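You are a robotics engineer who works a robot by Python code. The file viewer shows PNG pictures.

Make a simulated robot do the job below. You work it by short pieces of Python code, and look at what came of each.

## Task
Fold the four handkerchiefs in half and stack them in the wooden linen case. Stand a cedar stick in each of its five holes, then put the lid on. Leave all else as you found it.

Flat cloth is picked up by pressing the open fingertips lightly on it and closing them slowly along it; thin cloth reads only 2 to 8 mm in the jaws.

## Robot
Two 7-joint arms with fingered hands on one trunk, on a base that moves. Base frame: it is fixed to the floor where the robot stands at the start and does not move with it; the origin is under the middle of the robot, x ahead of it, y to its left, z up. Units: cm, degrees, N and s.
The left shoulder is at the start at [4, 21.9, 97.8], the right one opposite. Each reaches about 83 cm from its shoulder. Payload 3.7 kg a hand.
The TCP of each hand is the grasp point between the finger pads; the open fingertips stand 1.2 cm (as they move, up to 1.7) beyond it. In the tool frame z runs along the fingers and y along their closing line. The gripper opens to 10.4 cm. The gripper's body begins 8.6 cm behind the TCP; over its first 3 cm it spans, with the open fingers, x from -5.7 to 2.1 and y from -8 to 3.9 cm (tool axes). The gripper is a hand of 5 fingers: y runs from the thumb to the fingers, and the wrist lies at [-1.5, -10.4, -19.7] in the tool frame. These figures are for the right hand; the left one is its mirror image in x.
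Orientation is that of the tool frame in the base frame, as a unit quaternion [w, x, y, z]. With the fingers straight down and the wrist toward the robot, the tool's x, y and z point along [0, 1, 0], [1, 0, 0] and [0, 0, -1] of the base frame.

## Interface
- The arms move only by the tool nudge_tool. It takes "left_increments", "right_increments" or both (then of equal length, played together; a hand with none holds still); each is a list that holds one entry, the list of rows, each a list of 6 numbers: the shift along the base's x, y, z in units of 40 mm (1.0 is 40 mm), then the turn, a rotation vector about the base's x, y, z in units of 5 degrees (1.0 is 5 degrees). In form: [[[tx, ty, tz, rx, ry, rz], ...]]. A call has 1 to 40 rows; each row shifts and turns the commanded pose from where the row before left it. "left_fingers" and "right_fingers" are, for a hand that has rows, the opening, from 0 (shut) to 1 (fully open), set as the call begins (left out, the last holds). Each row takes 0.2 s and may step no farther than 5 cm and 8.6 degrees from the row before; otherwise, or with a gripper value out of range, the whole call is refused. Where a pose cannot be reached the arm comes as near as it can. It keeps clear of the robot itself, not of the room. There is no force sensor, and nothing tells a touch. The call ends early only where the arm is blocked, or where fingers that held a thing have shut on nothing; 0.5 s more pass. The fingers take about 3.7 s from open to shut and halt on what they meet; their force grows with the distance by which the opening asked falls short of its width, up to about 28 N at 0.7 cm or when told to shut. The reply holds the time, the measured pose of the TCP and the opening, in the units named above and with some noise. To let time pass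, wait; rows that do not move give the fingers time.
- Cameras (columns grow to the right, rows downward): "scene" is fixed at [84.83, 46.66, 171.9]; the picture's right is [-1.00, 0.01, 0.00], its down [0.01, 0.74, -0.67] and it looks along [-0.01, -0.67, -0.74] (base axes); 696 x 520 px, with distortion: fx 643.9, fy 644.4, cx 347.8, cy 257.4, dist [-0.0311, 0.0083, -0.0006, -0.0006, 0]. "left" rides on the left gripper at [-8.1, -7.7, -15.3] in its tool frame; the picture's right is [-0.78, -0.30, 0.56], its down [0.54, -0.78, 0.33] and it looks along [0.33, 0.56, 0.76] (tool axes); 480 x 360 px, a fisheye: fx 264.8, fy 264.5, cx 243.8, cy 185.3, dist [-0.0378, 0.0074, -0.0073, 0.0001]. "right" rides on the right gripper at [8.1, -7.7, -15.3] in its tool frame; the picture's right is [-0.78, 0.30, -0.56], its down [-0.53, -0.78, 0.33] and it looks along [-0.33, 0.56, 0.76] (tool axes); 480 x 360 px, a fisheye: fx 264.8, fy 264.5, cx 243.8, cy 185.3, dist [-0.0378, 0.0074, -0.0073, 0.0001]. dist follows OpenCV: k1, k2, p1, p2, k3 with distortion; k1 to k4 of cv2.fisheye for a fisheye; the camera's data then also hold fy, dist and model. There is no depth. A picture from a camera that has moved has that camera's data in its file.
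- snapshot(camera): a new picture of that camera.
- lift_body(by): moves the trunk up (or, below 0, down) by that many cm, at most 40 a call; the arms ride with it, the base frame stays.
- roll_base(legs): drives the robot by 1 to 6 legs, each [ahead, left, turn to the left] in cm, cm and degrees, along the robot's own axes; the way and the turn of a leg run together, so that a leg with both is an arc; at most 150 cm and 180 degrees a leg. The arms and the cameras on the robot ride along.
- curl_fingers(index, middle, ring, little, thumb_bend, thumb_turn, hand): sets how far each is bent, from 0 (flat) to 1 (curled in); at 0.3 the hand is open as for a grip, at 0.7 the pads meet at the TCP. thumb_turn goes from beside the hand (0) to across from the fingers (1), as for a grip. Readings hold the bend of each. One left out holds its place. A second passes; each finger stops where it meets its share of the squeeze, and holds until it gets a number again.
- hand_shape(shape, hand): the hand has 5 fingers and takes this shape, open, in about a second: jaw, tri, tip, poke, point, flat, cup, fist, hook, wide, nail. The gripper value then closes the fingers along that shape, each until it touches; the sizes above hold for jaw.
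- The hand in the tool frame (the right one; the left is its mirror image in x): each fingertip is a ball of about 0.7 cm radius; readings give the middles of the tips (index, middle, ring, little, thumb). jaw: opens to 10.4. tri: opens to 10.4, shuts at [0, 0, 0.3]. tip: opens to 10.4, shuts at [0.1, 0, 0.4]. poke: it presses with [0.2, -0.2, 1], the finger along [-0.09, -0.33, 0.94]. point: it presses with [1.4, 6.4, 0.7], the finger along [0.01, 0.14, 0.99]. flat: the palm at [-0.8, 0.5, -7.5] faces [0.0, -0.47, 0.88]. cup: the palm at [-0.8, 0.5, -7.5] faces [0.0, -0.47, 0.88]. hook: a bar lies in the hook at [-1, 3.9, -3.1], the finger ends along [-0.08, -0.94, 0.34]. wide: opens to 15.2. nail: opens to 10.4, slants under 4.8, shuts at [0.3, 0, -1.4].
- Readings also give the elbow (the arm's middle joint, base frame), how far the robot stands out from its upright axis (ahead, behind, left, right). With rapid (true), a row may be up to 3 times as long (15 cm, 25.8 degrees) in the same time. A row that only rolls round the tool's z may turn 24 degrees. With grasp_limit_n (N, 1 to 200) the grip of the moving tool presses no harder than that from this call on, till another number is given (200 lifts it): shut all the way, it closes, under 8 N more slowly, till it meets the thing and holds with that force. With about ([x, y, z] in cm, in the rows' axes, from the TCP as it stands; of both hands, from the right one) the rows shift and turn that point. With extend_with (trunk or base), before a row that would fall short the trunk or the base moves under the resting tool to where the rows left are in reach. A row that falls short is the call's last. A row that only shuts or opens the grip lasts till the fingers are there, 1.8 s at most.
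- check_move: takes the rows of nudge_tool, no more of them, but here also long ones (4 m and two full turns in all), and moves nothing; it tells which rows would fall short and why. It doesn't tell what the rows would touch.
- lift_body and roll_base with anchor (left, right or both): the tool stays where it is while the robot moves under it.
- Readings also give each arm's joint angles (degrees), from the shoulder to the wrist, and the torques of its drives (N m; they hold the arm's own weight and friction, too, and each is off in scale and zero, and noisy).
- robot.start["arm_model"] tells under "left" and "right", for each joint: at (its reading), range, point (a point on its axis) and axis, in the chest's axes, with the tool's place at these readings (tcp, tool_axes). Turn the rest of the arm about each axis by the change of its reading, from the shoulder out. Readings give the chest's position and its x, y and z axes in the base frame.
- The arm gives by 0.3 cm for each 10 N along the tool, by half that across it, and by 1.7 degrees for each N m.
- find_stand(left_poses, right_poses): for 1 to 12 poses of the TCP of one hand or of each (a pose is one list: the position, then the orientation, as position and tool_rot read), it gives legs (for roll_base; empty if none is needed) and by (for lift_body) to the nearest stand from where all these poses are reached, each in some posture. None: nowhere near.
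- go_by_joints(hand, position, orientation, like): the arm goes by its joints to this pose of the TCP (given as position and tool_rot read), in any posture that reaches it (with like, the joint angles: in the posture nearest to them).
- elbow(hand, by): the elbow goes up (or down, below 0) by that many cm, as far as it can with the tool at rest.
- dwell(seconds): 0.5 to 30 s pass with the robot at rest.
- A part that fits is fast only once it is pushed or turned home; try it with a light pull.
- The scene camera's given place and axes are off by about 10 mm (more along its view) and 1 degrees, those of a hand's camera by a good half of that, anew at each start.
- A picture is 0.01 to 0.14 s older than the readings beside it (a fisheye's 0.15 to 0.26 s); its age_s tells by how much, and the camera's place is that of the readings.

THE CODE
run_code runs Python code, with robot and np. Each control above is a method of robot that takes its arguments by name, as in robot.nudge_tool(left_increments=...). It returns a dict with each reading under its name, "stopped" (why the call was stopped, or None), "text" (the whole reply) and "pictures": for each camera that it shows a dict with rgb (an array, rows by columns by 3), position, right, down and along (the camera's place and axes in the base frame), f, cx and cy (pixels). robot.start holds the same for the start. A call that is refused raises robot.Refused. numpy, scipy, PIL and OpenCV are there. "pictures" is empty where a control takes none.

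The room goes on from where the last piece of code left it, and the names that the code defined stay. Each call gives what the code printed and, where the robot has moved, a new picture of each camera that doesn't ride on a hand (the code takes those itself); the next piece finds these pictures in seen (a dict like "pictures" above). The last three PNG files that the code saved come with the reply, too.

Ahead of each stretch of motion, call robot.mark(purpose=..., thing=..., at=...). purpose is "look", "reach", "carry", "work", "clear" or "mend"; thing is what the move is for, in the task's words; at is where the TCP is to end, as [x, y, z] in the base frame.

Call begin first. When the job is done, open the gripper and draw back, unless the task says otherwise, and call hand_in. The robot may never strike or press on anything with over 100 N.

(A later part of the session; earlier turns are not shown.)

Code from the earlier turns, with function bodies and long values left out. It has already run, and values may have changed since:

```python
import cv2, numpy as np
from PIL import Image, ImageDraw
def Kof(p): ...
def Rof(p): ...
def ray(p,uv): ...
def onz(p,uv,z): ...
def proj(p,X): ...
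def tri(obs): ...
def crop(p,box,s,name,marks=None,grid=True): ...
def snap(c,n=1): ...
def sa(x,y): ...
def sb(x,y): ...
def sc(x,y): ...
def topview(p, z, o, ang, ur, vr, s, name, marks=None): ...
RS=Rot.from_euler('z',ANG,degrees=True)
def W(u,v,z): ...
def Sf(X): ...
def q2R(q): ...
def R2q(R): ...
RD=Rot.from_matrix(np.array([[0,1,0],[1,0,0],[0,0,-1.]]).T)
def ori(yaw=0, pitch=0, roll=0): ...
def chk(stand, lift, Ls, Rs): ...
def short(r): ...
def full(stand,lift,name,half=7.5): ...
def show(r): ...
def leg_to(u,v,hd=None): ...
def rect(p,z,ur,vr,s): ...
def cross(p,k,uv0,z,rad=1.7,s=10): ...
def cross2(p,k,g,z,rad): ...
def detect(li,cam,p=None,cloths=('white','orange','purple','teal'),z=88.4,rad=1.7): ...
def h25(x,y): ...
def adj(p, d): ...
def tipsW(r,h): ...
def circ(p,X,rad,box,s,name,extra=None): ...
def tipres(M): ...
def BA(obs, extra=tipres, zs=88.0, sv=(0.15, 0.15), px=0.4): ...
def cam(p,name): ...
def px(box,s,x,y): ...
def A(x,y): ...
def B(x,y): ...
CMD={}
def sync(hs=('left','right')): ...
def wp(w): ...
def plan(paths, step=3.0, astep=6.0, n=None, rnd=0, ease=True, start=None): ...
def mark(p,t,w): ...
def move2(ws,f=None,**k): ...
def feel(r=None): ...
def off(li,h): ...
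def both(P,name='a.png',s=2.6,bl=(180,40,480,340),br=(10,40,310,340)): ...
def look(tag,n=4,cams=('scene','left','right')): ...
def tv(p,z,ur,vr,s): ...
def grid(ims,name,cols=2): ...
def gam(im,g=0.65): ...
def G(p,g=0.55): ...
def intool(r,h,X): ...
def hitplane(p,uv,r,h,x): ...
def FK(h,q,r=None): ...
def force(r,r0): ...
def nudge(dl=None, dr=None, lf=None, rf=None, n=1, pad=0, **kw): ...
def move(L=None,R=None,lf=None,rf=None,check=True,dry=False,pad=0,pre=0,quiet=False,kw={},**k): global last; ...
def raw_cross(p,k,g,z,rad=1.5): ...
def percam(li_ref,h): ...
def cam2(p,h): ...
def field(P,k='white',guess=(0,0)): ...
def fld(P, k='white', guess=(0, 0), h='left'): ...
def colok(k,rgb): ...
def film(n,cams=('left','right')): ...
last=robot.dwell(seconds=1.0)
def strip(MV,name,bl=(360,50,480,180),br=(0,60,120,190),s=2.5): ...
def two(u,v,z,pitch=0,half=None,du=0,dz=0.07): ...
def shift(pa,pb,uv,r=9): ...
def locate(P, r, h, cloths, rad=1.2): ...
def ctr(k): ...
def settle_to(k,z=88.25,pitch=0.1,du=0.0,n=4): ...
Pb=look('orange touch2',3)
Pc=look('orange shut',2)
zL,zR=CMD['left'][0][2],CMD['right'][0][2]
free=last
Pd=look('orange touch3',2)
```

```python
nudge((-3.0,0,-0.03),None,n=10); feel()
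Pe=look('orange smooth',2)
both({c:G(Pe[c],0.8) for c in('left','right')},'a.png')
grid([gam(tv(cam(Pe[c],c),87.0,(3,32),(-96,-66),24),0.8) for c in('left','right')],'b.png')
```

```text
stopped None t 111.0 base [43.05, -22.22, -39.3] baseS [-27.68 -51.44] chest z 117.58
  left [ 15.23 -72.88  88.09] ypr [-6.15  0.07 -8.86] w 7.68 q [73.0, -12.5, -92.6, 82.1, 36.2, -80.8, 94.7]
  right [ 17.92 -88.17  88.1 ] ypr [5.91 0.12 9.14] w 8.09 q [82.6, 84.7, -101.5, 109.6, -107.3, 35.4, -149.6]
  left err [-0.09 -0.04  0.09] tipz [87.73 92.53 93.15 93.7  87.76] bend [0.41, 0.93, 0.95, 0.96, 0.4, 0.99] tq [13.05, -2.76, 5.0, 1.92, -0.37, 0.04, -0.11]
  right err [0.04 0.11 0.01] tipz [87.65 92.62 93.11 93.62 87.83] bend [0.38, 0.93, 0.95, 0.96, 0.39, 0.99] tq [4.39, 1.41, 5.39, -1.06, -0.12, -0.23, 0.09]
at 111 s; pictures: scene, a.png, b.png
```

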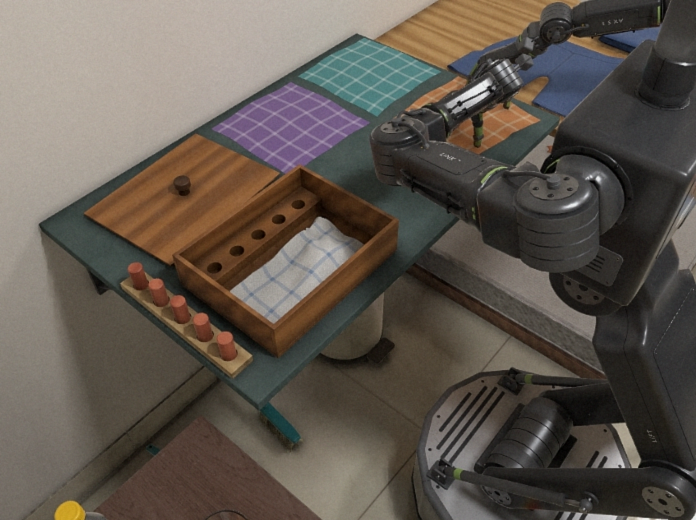

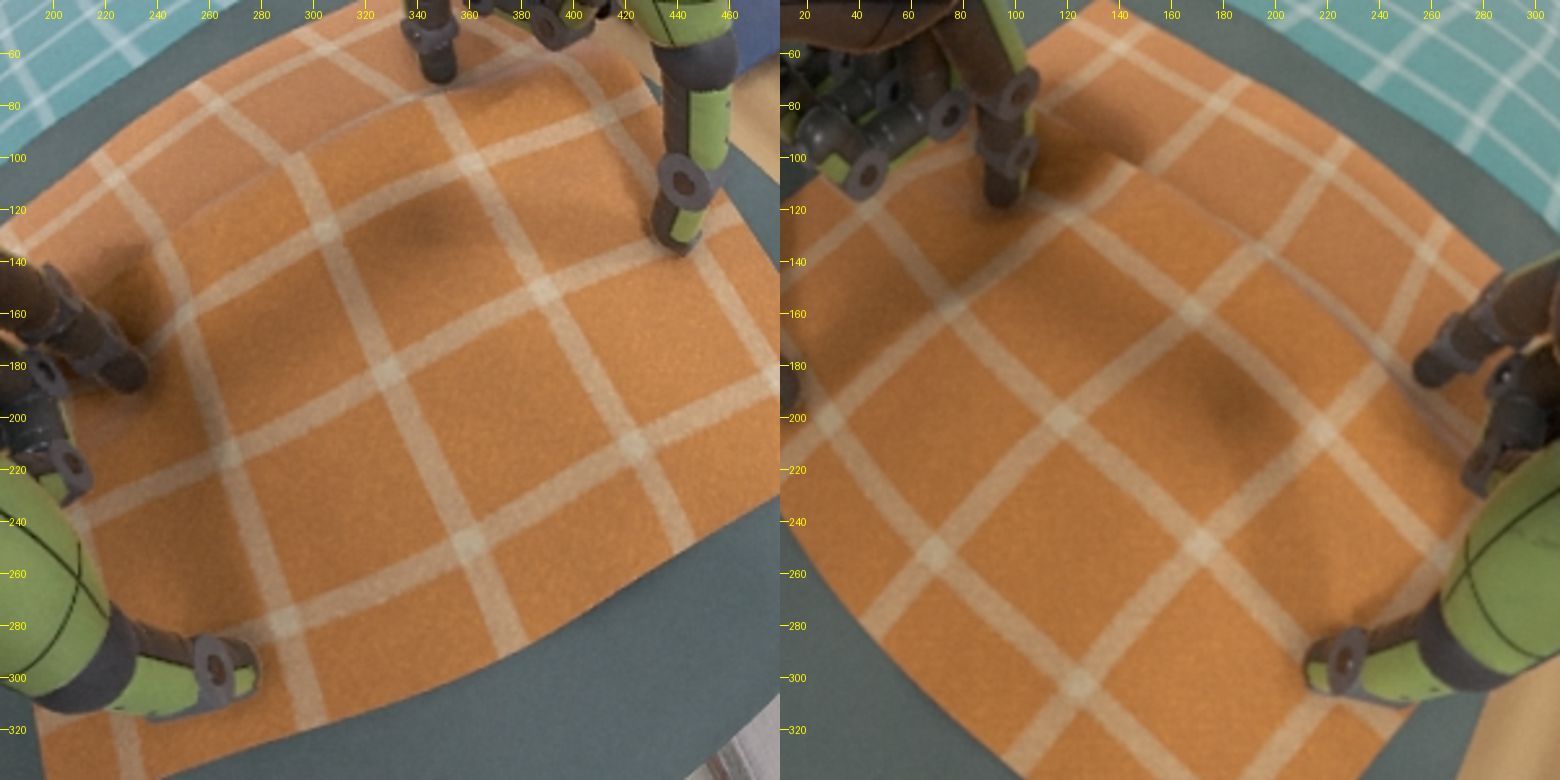

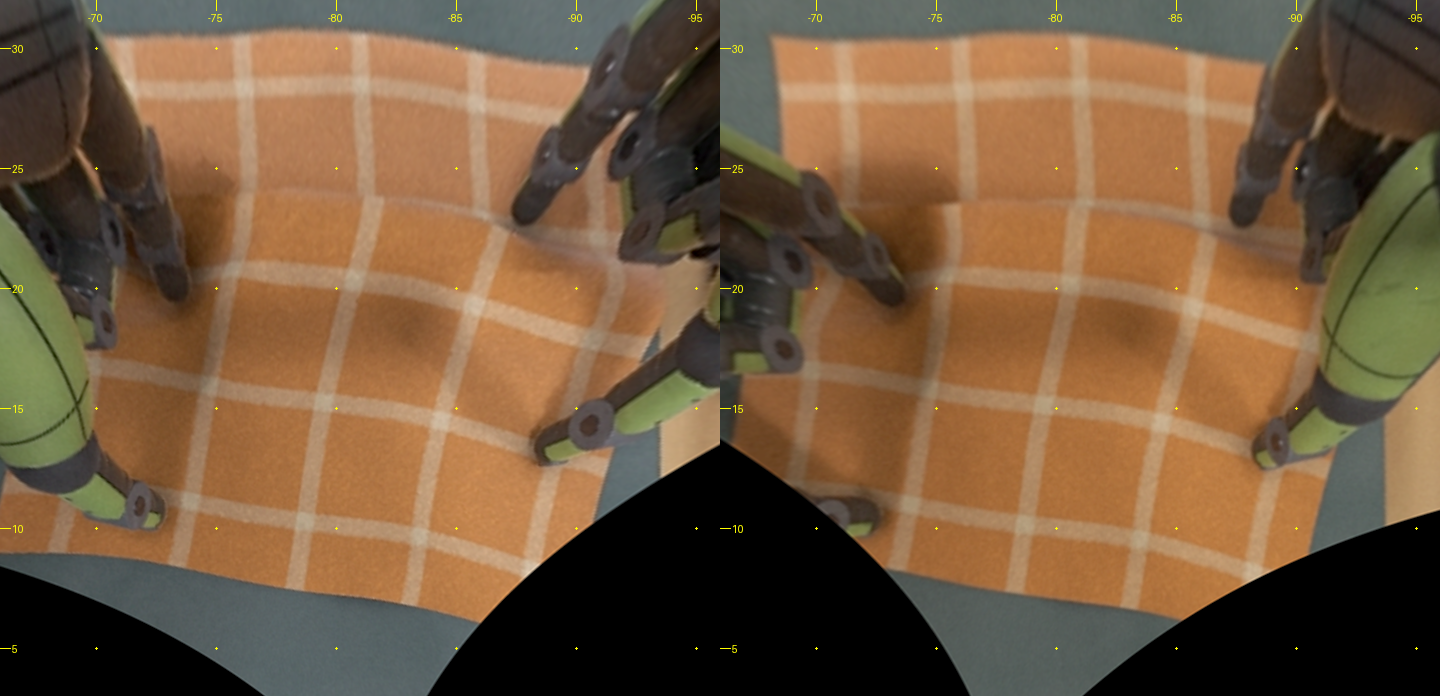

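```python
grid([gam(tv(cam(P[c],c),87.0,(8,30),(-81,-65),44),0.7) for P in(Pd,Pe) for c in('left','right')],'b.png')
ims=[]
for P in(Pb,Pc,Pd,Pe):
    ims.append(np.array(Image.fromarray(gam(P['right']['rgb'],.6)).crop((0,50,170,220)).resize((765,765),Image.BICUBIC)))
grid(ims,'a.png')
```

```text
at 111 s; pictures: b.png, a.png
```

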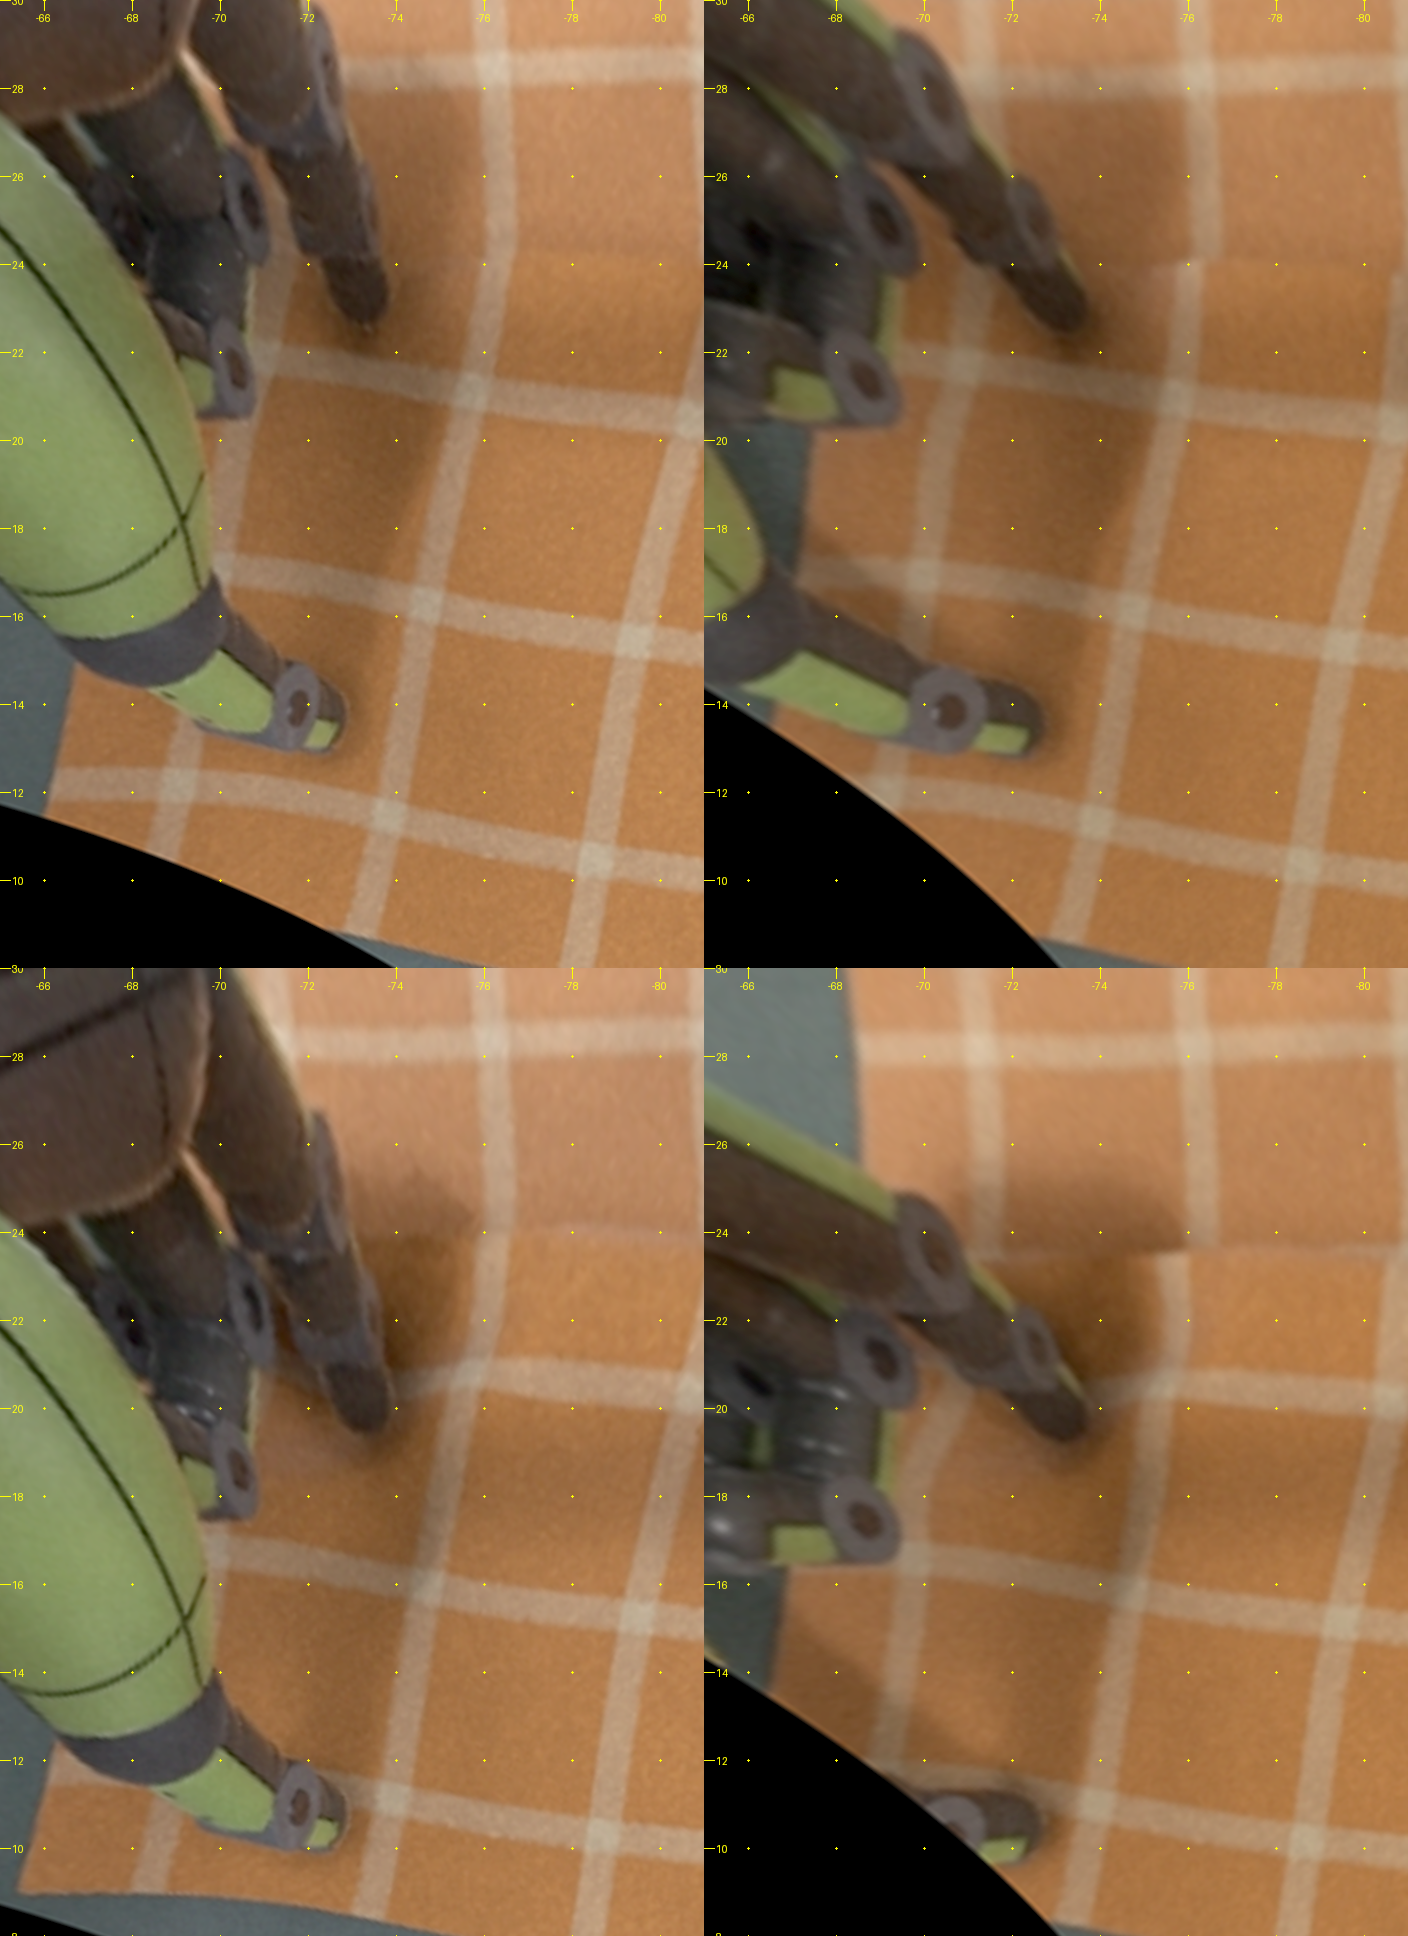

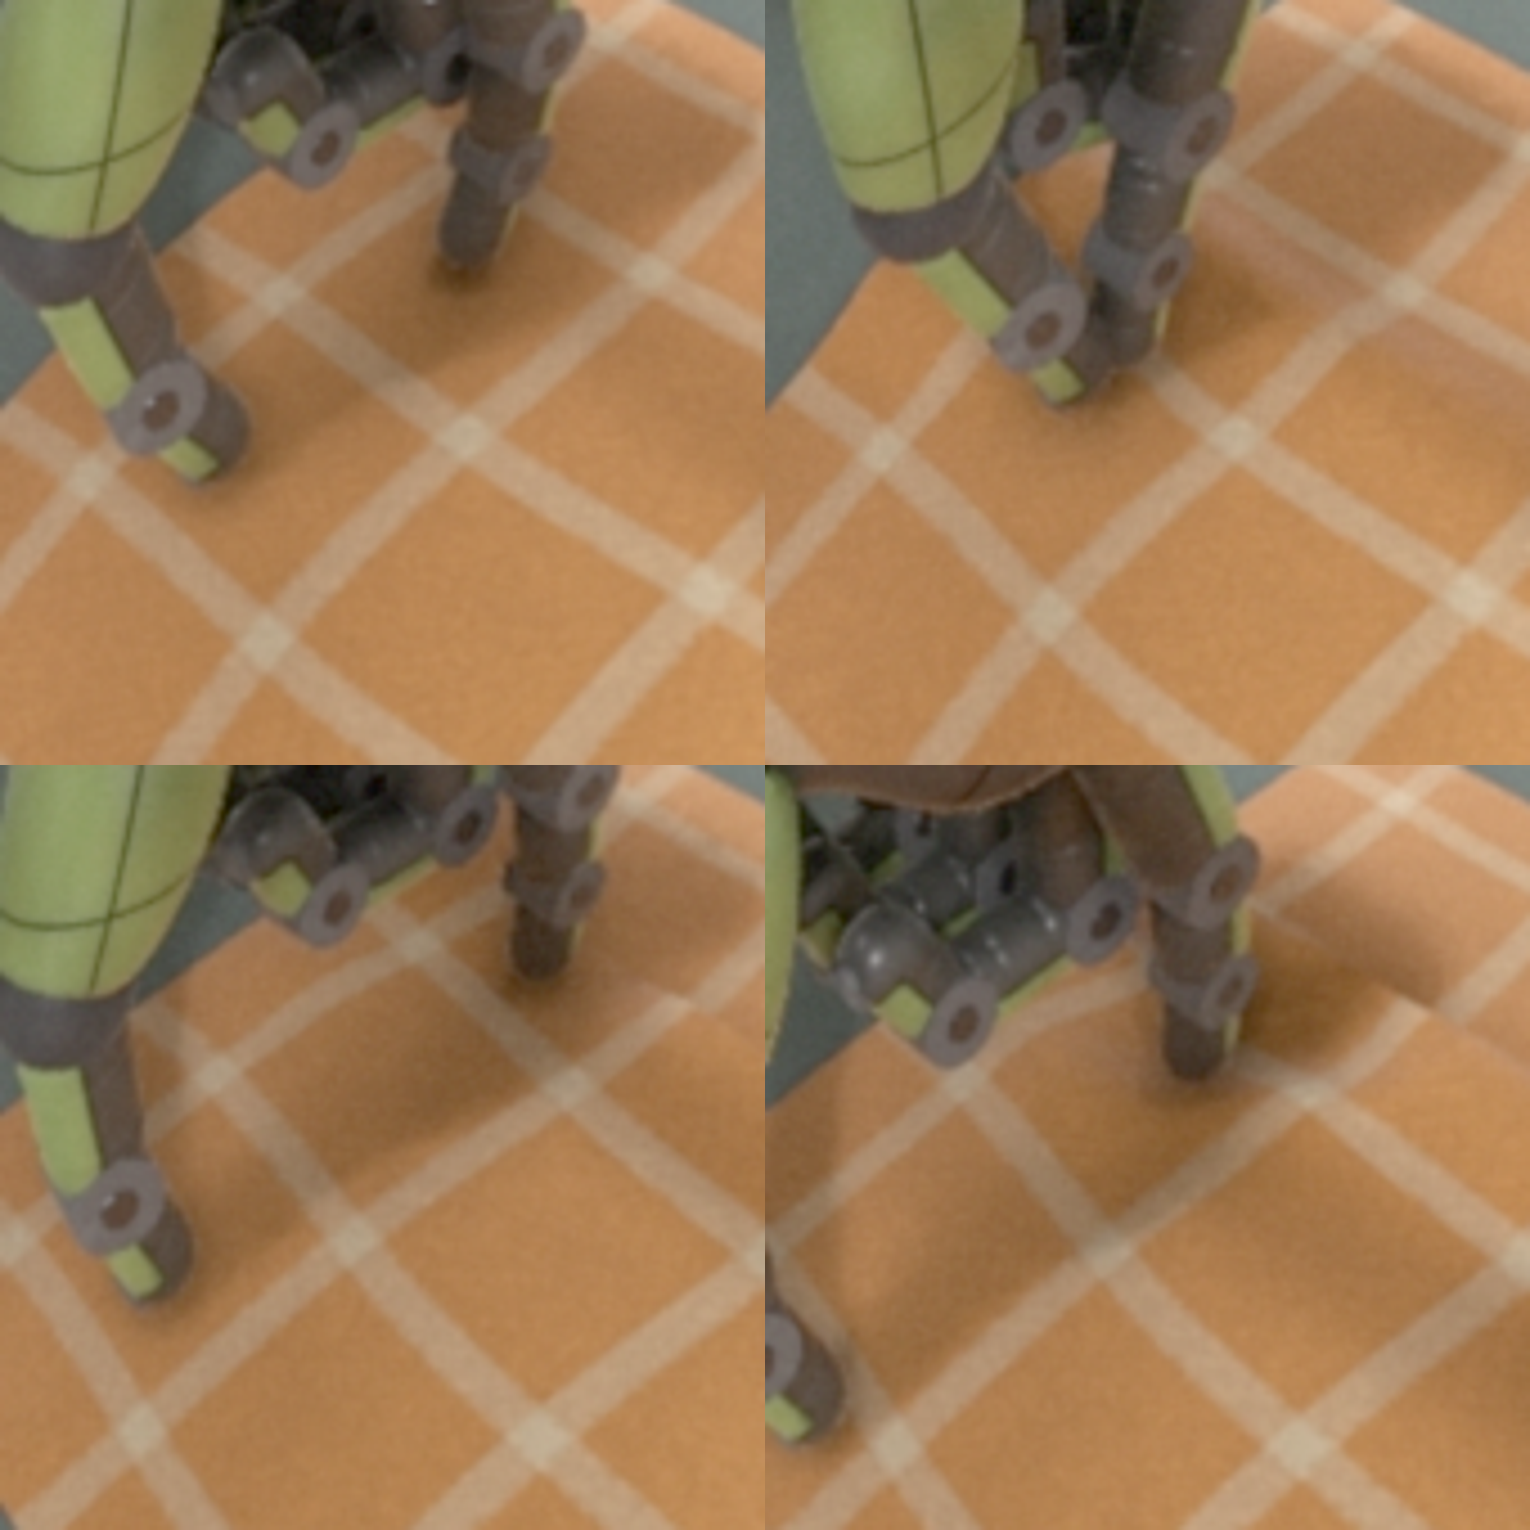

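```python
def camgap(wl,wr):
    c=[]
    for w,sx in((wl,-1),(wr,1)):
        p,R=wp(w);c.append(p+R.apply(np.array([sx*8.1,-7.7,-15.3])-1.5*np.array([-sx*.33,.56,.76])))
    return Sf(c[0])-Sf(c[1])
wl=(20.4,-72.95,88.02,-7,0.1,-9);wr=(18.3,-87.6,88.05,-9,0.1,12)
print(camgap(wl,wr),camgap(*two(17,-80,88)),camgap((16.6,-72.5,88.02,-7,0.1,-9),(14.3,-86.9,88.05,-9,0.1,12)))
print(Sf(CMD['left'][0]),Sf(CMD['right'][0]),[(RS.inv()*CMD[h][1]*RD.inv()).as_euler('ZYX',degrees=True) for h in('left','right')])
```

```text
[ 0.56  3.55 -0.32] [-0.    5.42 -0.07] [ 0.76  3.3  -0.32]
[ 15.32 -72.84  88.  ] [ 17.88 -88.28  88.09] [array([-6.  ,  0.1 , -9.01]), array([ 6.  , -0.03,  9.  ])]
at 111 s; pictures: none, as the robot has not moved
```

```python
wl=[20.4,-72.95,88.0,-8,0.1,-11];wr=[18.3,-87.6,88.1,-9,0.4,16]
print(camgap(wl,wr))
up=lambda w,d:(w[0],w[1],w[2]+d,*w[3:])
l0=(15.4,-72.85,89.8,-6,0.1,-9);r0=(17.9,-88.2,89.8,6,0,9)
move(L=[l0,up(wl,1.8),up(wl,0.8)],R=[r0,up(wr,1.8),up(wr,0.8)],step=1.2,astep=3,rnd=0.6,pad=1); free=last; feel()
move(L=[tuple(wl)],R=[tuple(wr)],n=3,pad=1); feel(); force(last,free)
Pf=look('orange touch4',2)
both({c:G(Pf[c],0.8) for c in('left','right')},'a.png')
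grid([gam(tv(cam(Pf[c],c),87.0,(3,32),(-96,-66),24),0.8) for c in('left','right')],'b.png')
print(Sf(tipsW(last,'left')[[0,4]]),Sf(tipsW(last,'right')[[0,4]]))
```

```text
[ 0.66  5.58 -0.54]
stopped None t 113.5 base [43.05, -22.22, -39.3] baseS [-27.68 -51.44] chest z 117.61
  left [ 20.36 -72.99  88.8 ] ypr [ -7.91  -0.16 -10.87] w 7.68 q [74.1, -11.6, -90.0, 73.6, 38.7, -72.1, 86.5]
  right [ 18.33 -87.59  88.86] ypr [-9.16  0.46 15.72] w 7.98 q [81.0, 85.5, -100.0, 113.1, -118.6, 36.8, -123.5]
  left err [-0.04 -0.04  0.  ] tipz [88.46 93.17 93.73 94.24 88.47] bend [0.4, 0.93, 0.95, 0.96, 0.4, 0.99] tq [14.68, -1.53, 4.86, 1.84, -0.71, 0.18, -0.04]
  right err [ 0.03  0.01 -0.04] tipz [88.38 93.16 93.45 93.82 88.62] bend [0.38, 0.93, 0.95, 0.96, 0.4, 0.98] tq [4.52, 1.65, 5.97, -0.86, -0.05, -0.58, 0.03]
stopped None t 114.4 base [43.05, -22.22, -39.3] baseS [-27.68 -51.44] chest z 117.61
  left [ 20.36 -73.02  88.07] ypr [ -7.91  -0.16 -10.87] w 7.71 q [73.4, -11.7, -90.5, 73.0, 38.1, -71.4, 86.6]
  right [ 18.35 -87.54  88.15] ypr [-9.01  0.4  15.84] w 7.94 q [80.1, 85.0, -100.4, 112.6, -119.8, 35.7, -122.6]
  left err [-0.04 -0.07  0.07] tipz [87.73 92.44 93.   93.51 87.74] bend [0.4, 0.93, 0.95, 0.96, 0.4, 0.99] tq [14.14, -1.4, 4.75, 2.2, -0.75, 0.16, 0.02]
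  right err [0.05 0.06 0.05] tipz [87.67 92.45 92.73 93.1  87.9 ] bend [0.38, 0.93, 0.95, 0.96, 0.4, 0.98] tq [4.34, 2.41, 5.81, -0.21, -0.2, -0.44, 0.18]
left dtq [-0.54  0.13 -0.11  0.36 -0.04 -0.02  0.06] F 0.7 at y -14.4
right dtq [-0.18  0.76 -0.16  0.65 -0.15  0.14  0.15] F 1.7 at y -12.7
[[ 24.82 -73.71  87.73]
 [ 15.75 -72.49  87.74]] [[ 23.08 -88.13  87.67]
 [ 13.57 -86.75  87.9 ]]
at 114 s; pictures: scene, a.png, b.png
```

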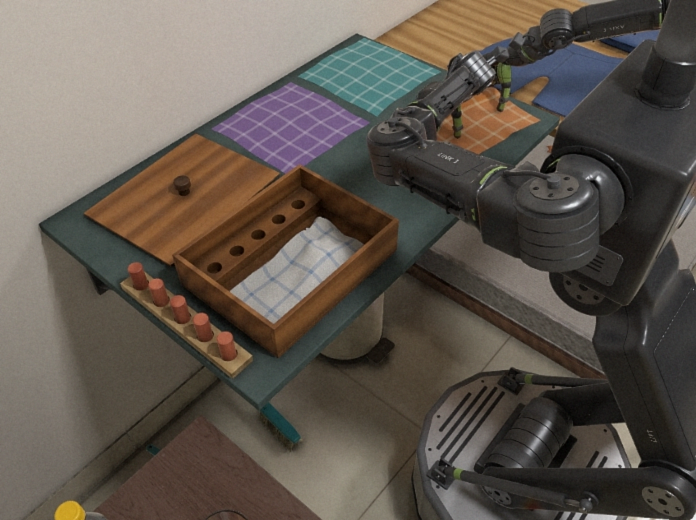

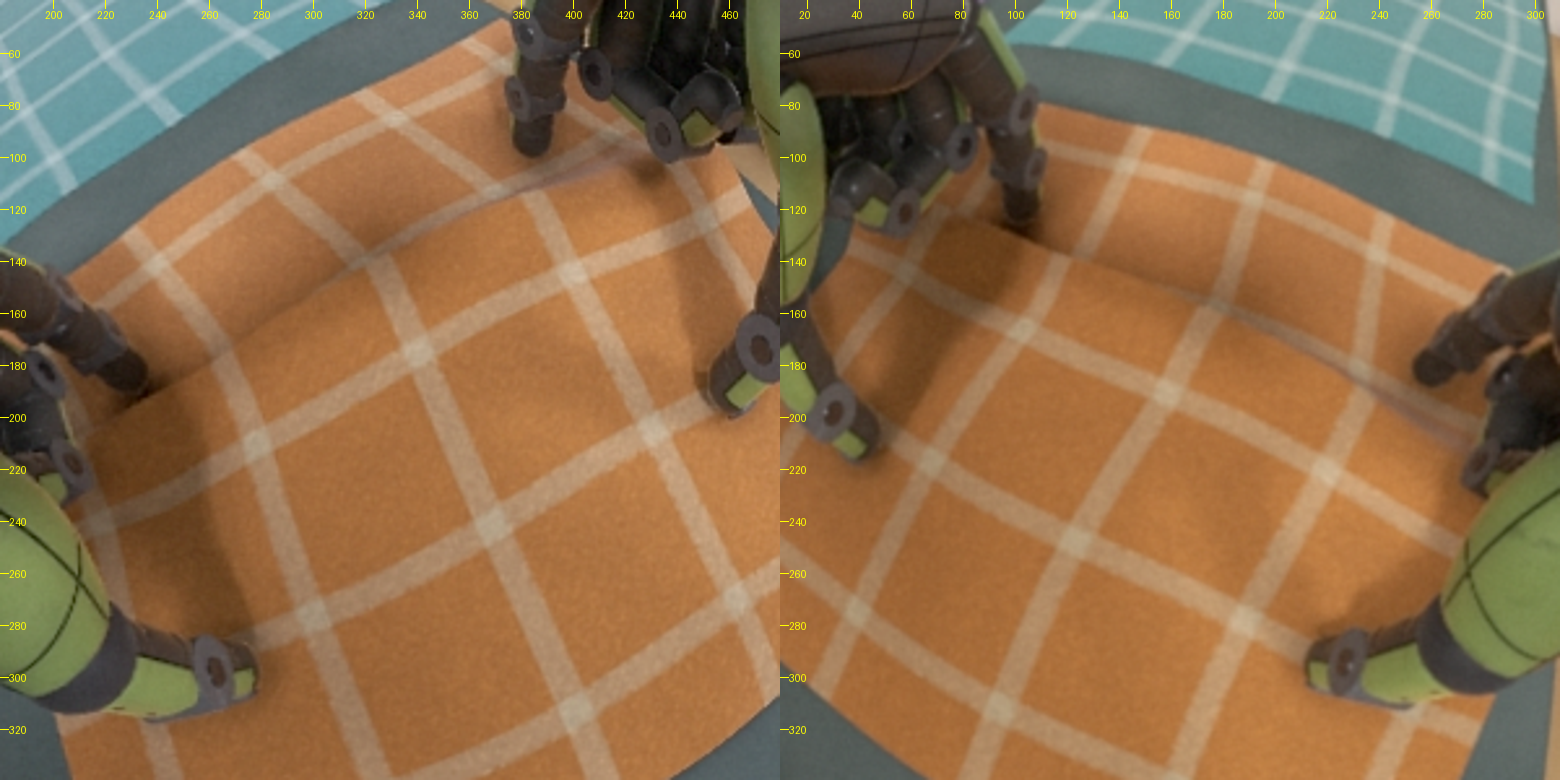

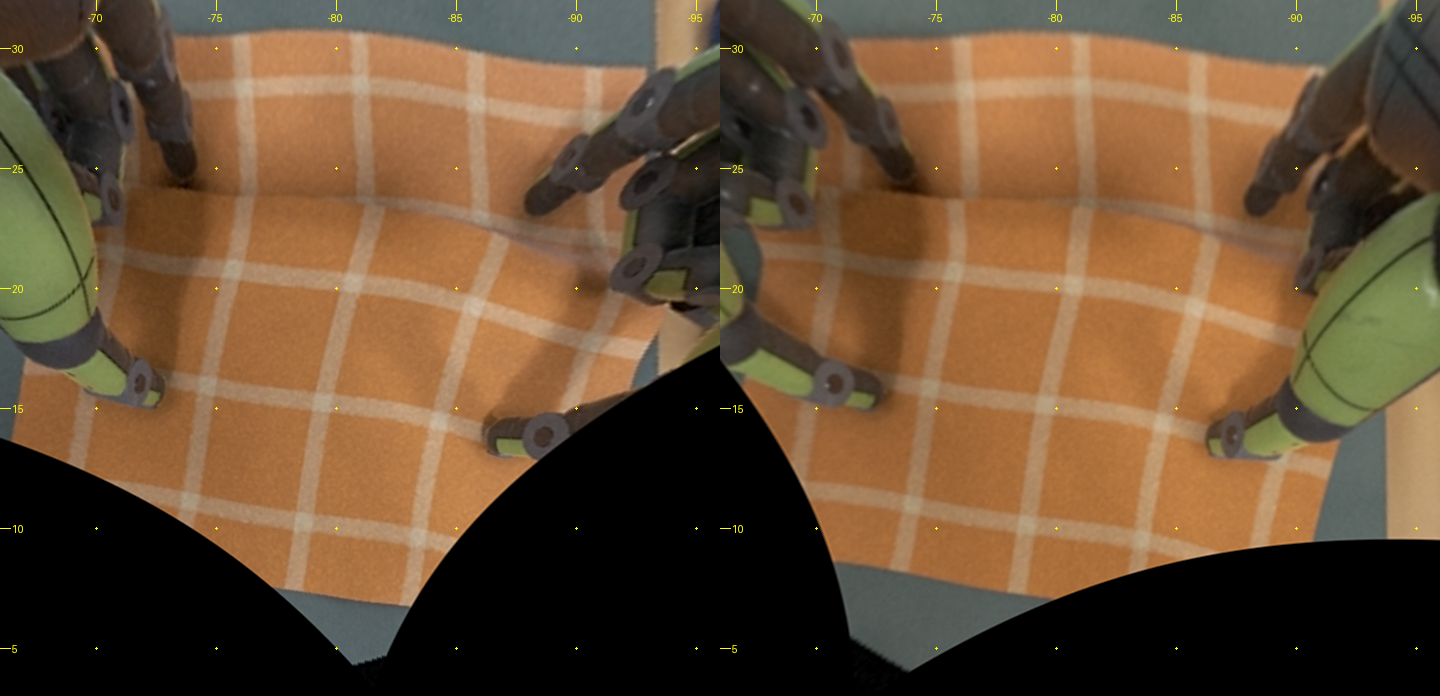

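```python
def gather(w1,dz=(0,0),share=1.0,limit=200,speed=2.8,pad=1,hands=('left','right')):
    # close to w1 cm; share 1: the thumb stays where it is, 0: both tips come to the middle, -1: the index stays
    d={};f={};dw=[]
    for i,h in enumerate(('left','right')):
        if h not in hands: d[h]=None;f[h]=None;continue
        s=share[i] if np.ndim(share) else share; w=w1[i] if np.ndim(w1) else w1
        y=RS.inv().apply(CMD[h][1].apply([0,1,0]));y[2]=0;y/=np.linalg.norm(y);x=last[h+'_grip_width']-w;dw.append(x)
        d[h]=-y*x/2*s+[0,0,dz[i]];f[h]=w/10.4
    return nudge(d['left'],d['right'],lf=f['left'],rf=f['right'],n=int(np.ceil(max(dw)/speed/0.2)),pad=pad,grasp_limit_n=limit)
mark('work','fold the orange handkerchief',(16.6,-72.5,88))
gather(3.5,dz=(-0.05,-0.05)); feel(); print(last['left_fingertips'],last['right_fingertips'])
Pg=look('orange gather',2)
both({c:G(Pg[c],0.8) for c in('left','right')},'a.png')
grid([gam(tv(cam(Pg[c],c),87.0,(3,32),(-96,-66),24),0.8) for c in('left','right')],'b.png')
print(Sf(tipsW(last,'left')[[0,4]]),Sf(tipsW(last,'right')[[0,4]]))
```

```text
stopped stopped in row 6 (right hand): the held thing left the tool; the commanded pose is now the measured one t 116.4 base [43.05, -22.22, -39.3] baseS [-27.68 -51.44] chest z 117.62
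  left [ 18.9  -72.77  88.19] ypr [ -7.92  -0.01 -10.94] w 4.1 q [73.8, -10.9, -91.5, 76.8, 37.9, -73.2, 89.3]
  right [ 16.83 -87.31  88.29] ypr [-9.01  0.4  15.84] w 3.99 q [79.5, 87.3, -100.2, 115.7, -121.6, 36.0, -121.1]
  left err [0. 0. 0.] tipz [87.76 92.56 93.13 93.57 87.77] bend [0.51, 0.93, 0.95, 0.96, 0.56, 1.0] tq [13.25, -1.49, 4.29, 2.08, -0.37, 0.0, -0.07]
  right err [0. 0. 0.] tipz [87.88 92.65 92.91 93.32 88.02] bend [0.53, 0.93, 0.95, 0.96, 0.54, 1.0] tq [4.46, 2.1, 5.34, -0.41, -0.2, -0.33, 0.2]
[[0.11, 3.01, 0.42], [0.91, -0.45, -4.63], [2.54, -0.73, -5.52], [3.71, -0.79, -6.2], [0.07, -2.92, 0.41]] [[0.0, 2.81, 0.41], [-0.86, -0.38, -4.77], [-2.55, -0.68, -5.52], [-3.54, -0.83, -6.23], [-0.03, -2.69, 0.29]]
[[ 21.89 -73.16  87.76]
 [ 16.01 -72.38  87.77]] [[ 19.62 -87.64  87.88]
 [ 14.18 -86.84  88.02]]
at 116 s; pictures: scene, a.png, b.png
```

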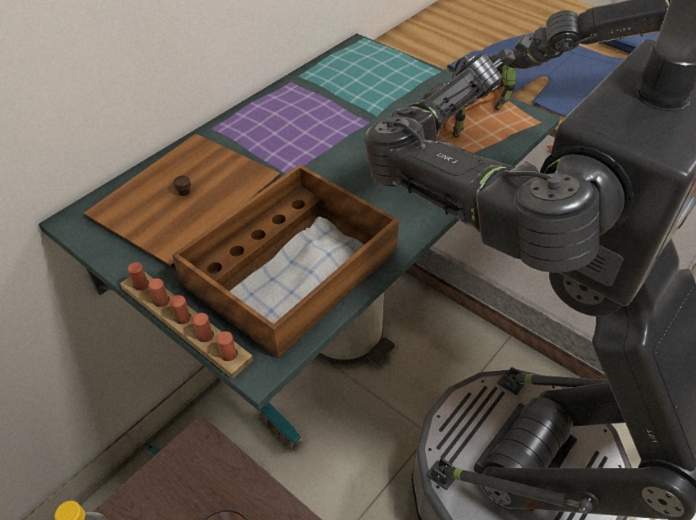

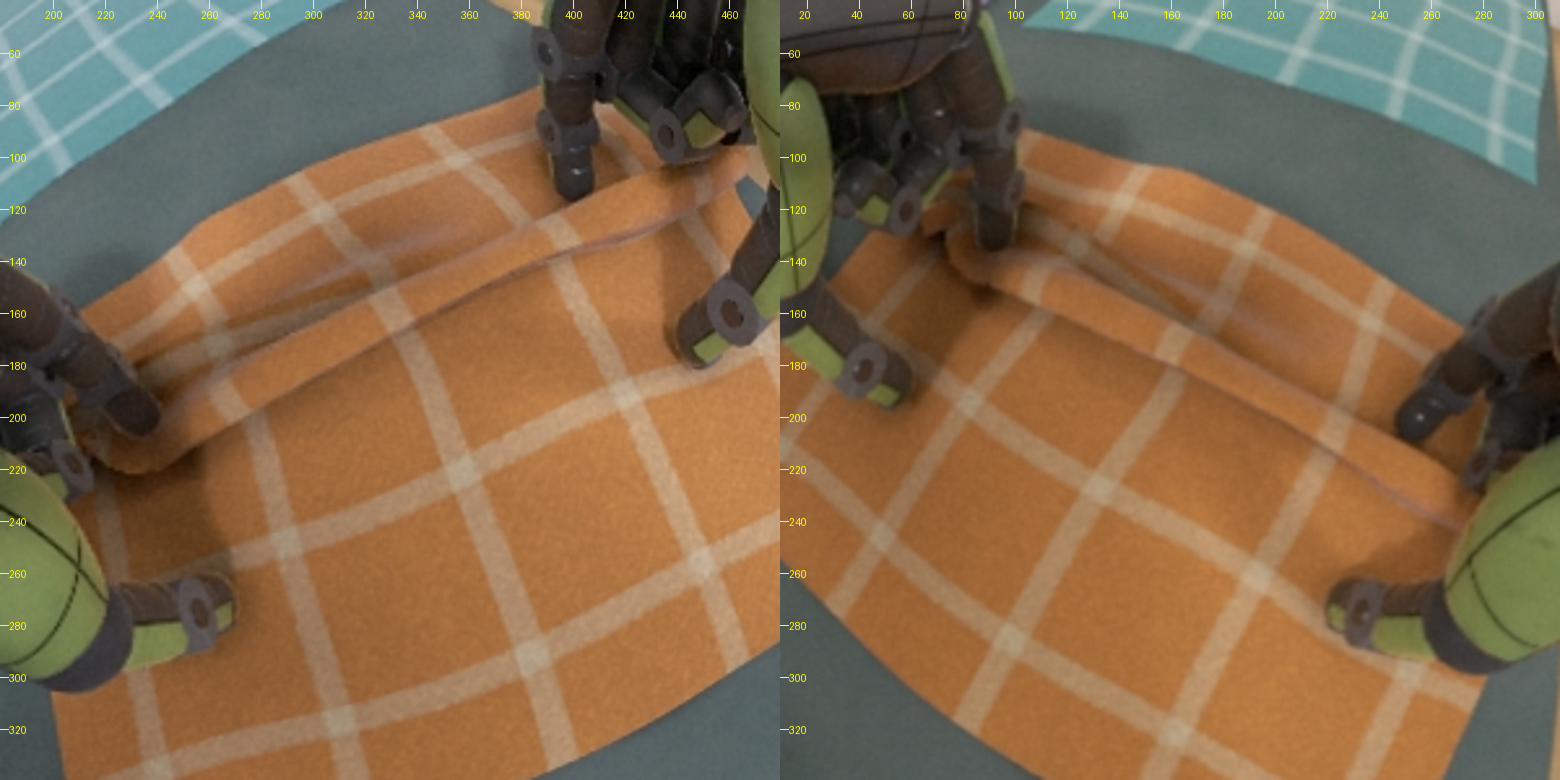

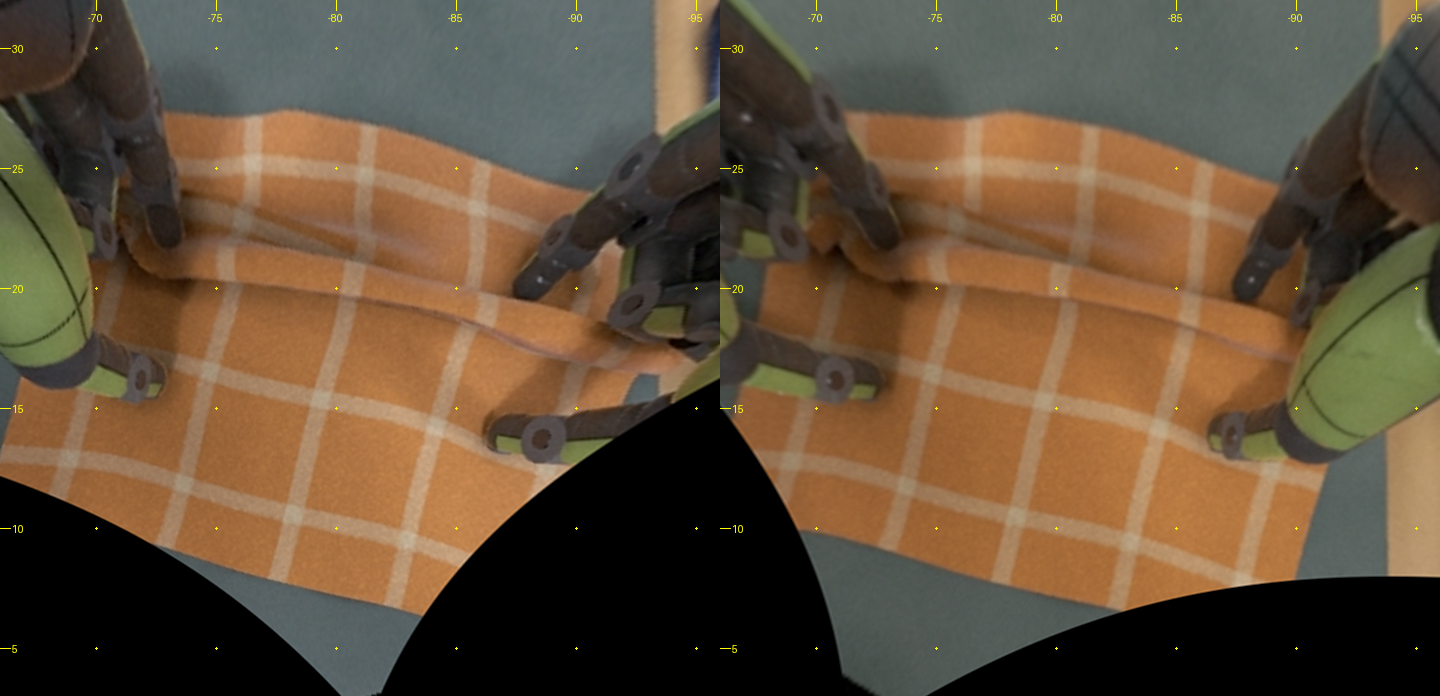

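```python
gather(0,dz=(-0.14,-0.16),share=(0.8,0.8),limit=7.5,speed=2.4,pad=0); feel(); print(last['left_fingertips'],last['right_fingertips'])
Ph=look('orange shut2',2)
both({c:G(Ph[c],0.8) for c in('left','right')},'a.png')
grid([gam(tv(cam(Ph[c],c),87.0,(3,32),(-96,-66),24),0.8) for c in('left','right')],'b.png')
print(Sf(tipsW(last,'left')[[0,4]]),Sf(tipsW(last,'right')[[0,4]]))
```

```text
stopped None t 118.7 base [43.05, -22.22, -39.3] baseS [-27.68 -51.44] chest z 117.62
  left [ 17.32 -72.49  88.15] ypr [ -7.79  -0.26 -10.91] w 3.57 q [73.2, -10.1, -91.9, 80.8, 36.4, -75.6, 91.8]
  right [ 15.14 -87.13  88.2 ] ypr [-9.1   0.56 15.78] w 0.0 q [78.6, 89.8, -100.3, 118.8, -123.7, 35.7, -119.5]
  left err [0.04 0.06 0.1 ] tipz [87.71 92.52 93.09 93.53 87.83] bend [0.56, 0.93, 0.95, 0.96, 0.56, 1.0] tq [11.17, -1.97, 3.66, 2.07, 0.43, 0.02, -0.19]
  right err [-0.12 -0.06  0.07] tipz [88.06 92.84 93.27 93.43 88.02] bend [0.71, 0.95, 0.98, 0.98, 0.64, 1.0] tq [2.86, 2.16, 4.49, -0.63, -0.07, -0.04, -0.03]
[[-0.09, 2.4, 0.48], [0.91, -0.45, -4.63], [2.54, -0.73, -5.52], [3.71, -0.79, -6.2], [0.0, -2.55, 0.31]] [[0.35, -0.07, 0.25], [-0.92, -0.31, -5.08], [-2.46, -0.68, -5.96], [-3.57, -0.78, -6.44], [0.12, -1.4, 0.23]]
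[[ 19.68 -72.99  87.71]
 [ 14.79 -72.2   87.83]] [[ 15.13 -86.71  88.06]
 [ 13.78 -86.73  88.02]]
at 119 s; pictures: scene, a.png, b.png
```

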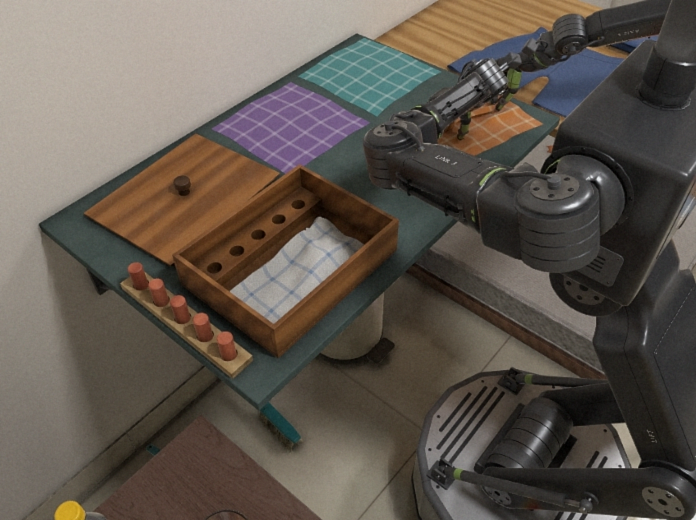

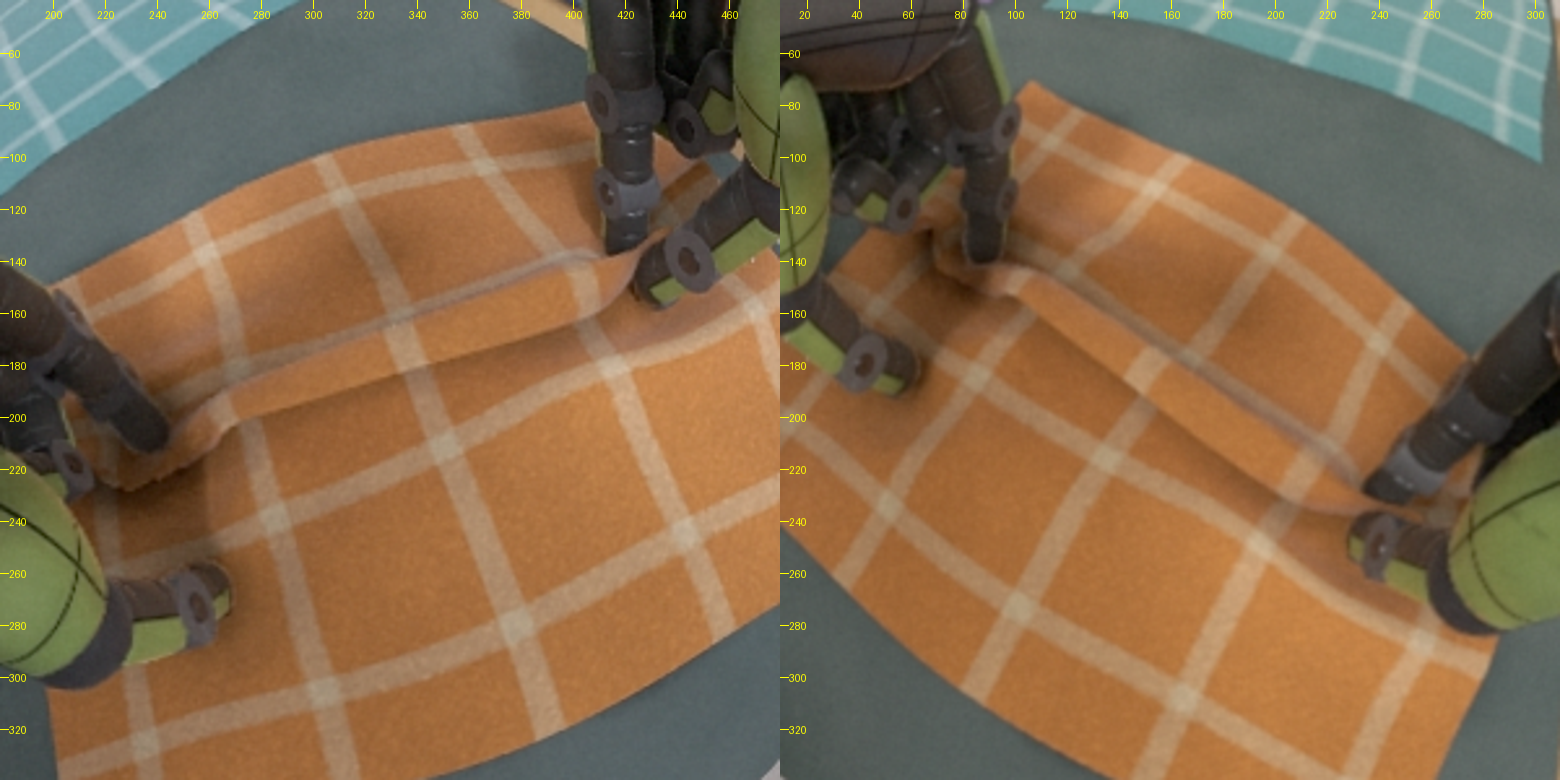

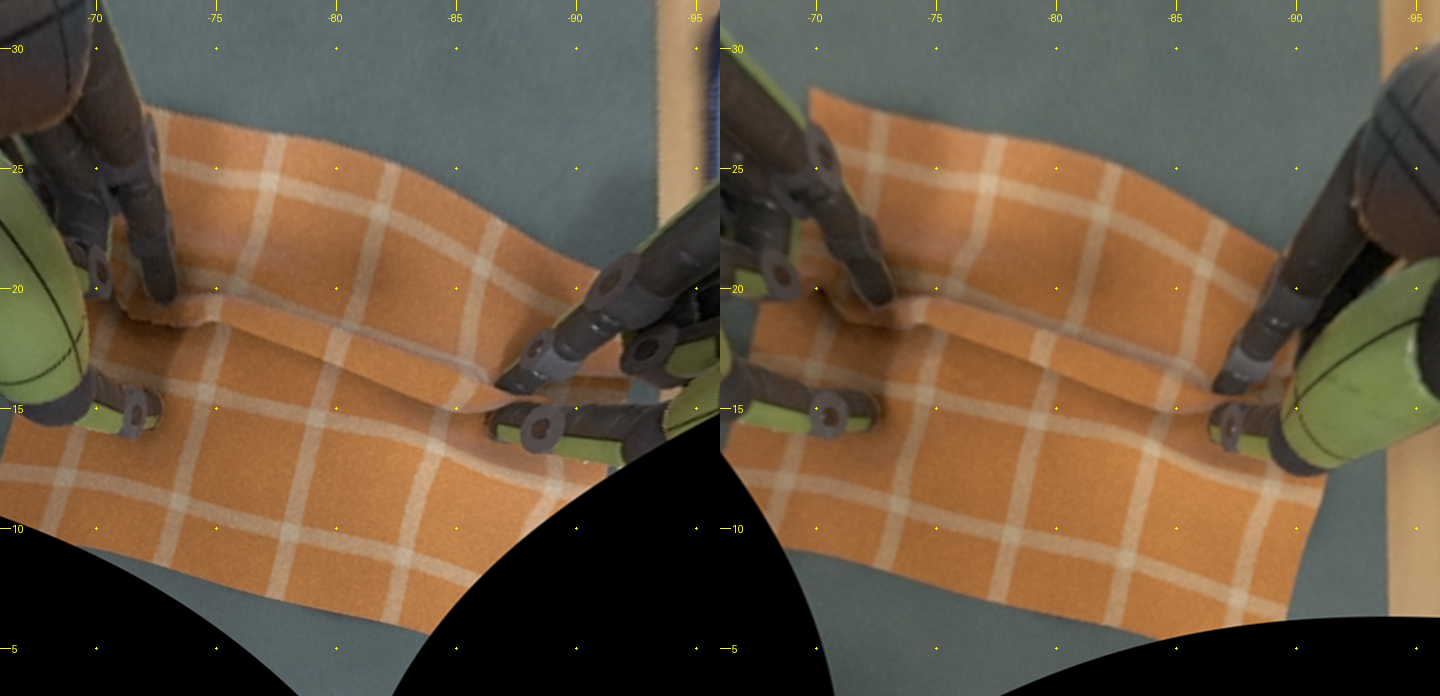

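```python
nudge((0,0,0.08),None,lf=0,n=1,pad=2,grasp_limit_n=10); feel(); print(last['left_fingertips'],last['right_fingertips'])
Pi=look('orange shut3',2)
both({c:G(Pi[c],0.8) for c in('left','right')},'a.png')
grid([gam(tv(cam(Pi[c],c),87.0,(3,32),(-96,-66),24),0.8) for c in('left','right')],'b.png')
print(Sf(tipsW(last,'left')[[0,4]]),Sf(tipsW(last,'right')[[0,4]]))
```

```text
stopped None t 120.4 base [43.05, -22.22, -39.3] baseS [-27.68 -51.44] chest z 117.61
  left [ 17.25 -72.53  88.19] ypr [ -7.79  -0.22 -11.02] w 3.19 q [73.2, -10.1, -91.9, 80.8, 36.6, -75.5, 91.7]
  right [ 15.11 -87.14  88.21] ypr [-9.14  0.56 15.76] w 0.0 q [78.6, 89.7, -100.3, 118.7, -123.5, 35.9, -119.7]
  left err [-0.03  0.02  0.06] tipz [87.76 92.56 93.12 93.56 87.84] bend [0.56, 0.93, 0.95, 0.96, 0.58, 1.0] tq [11.51, -1.59, 3.53, 1.58, 0.21, -0.19, -0.17]
  right err [-0.15 -0.08  0.08] tipz [87.98 93.63 93.87 94.05 87.94] bend [0.71, 1.0, 1.0, 1.0, 0.67, 1.0] tq [3.27, 1.81, 4.22, -0.73, -0.14, -0.27, 0.05]
[[-0.03, 2.31, 0.45], [0.91, -0.45, -4.63], [2.54, -0.73, -5.52], [3.71, -0.79, -6.2], [0.01, -2.52, 0.35]] [[0.44, 0.1, 0.36], [-0.9, -0.11, -5.89], [-2.46, -0.37, -6.57], [-3.66, -0.53, -7.1], [0.09, -1.14, 0.32]]
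[[ 19.52 -72.95  87.76]
 [ 14.75 -72.24  87.84]] [[ 15.29 -86.64  87.98]
 [ 14.01 -86.78  87.94]]
at 120 s; pictures: scene, a.png, b.png
```

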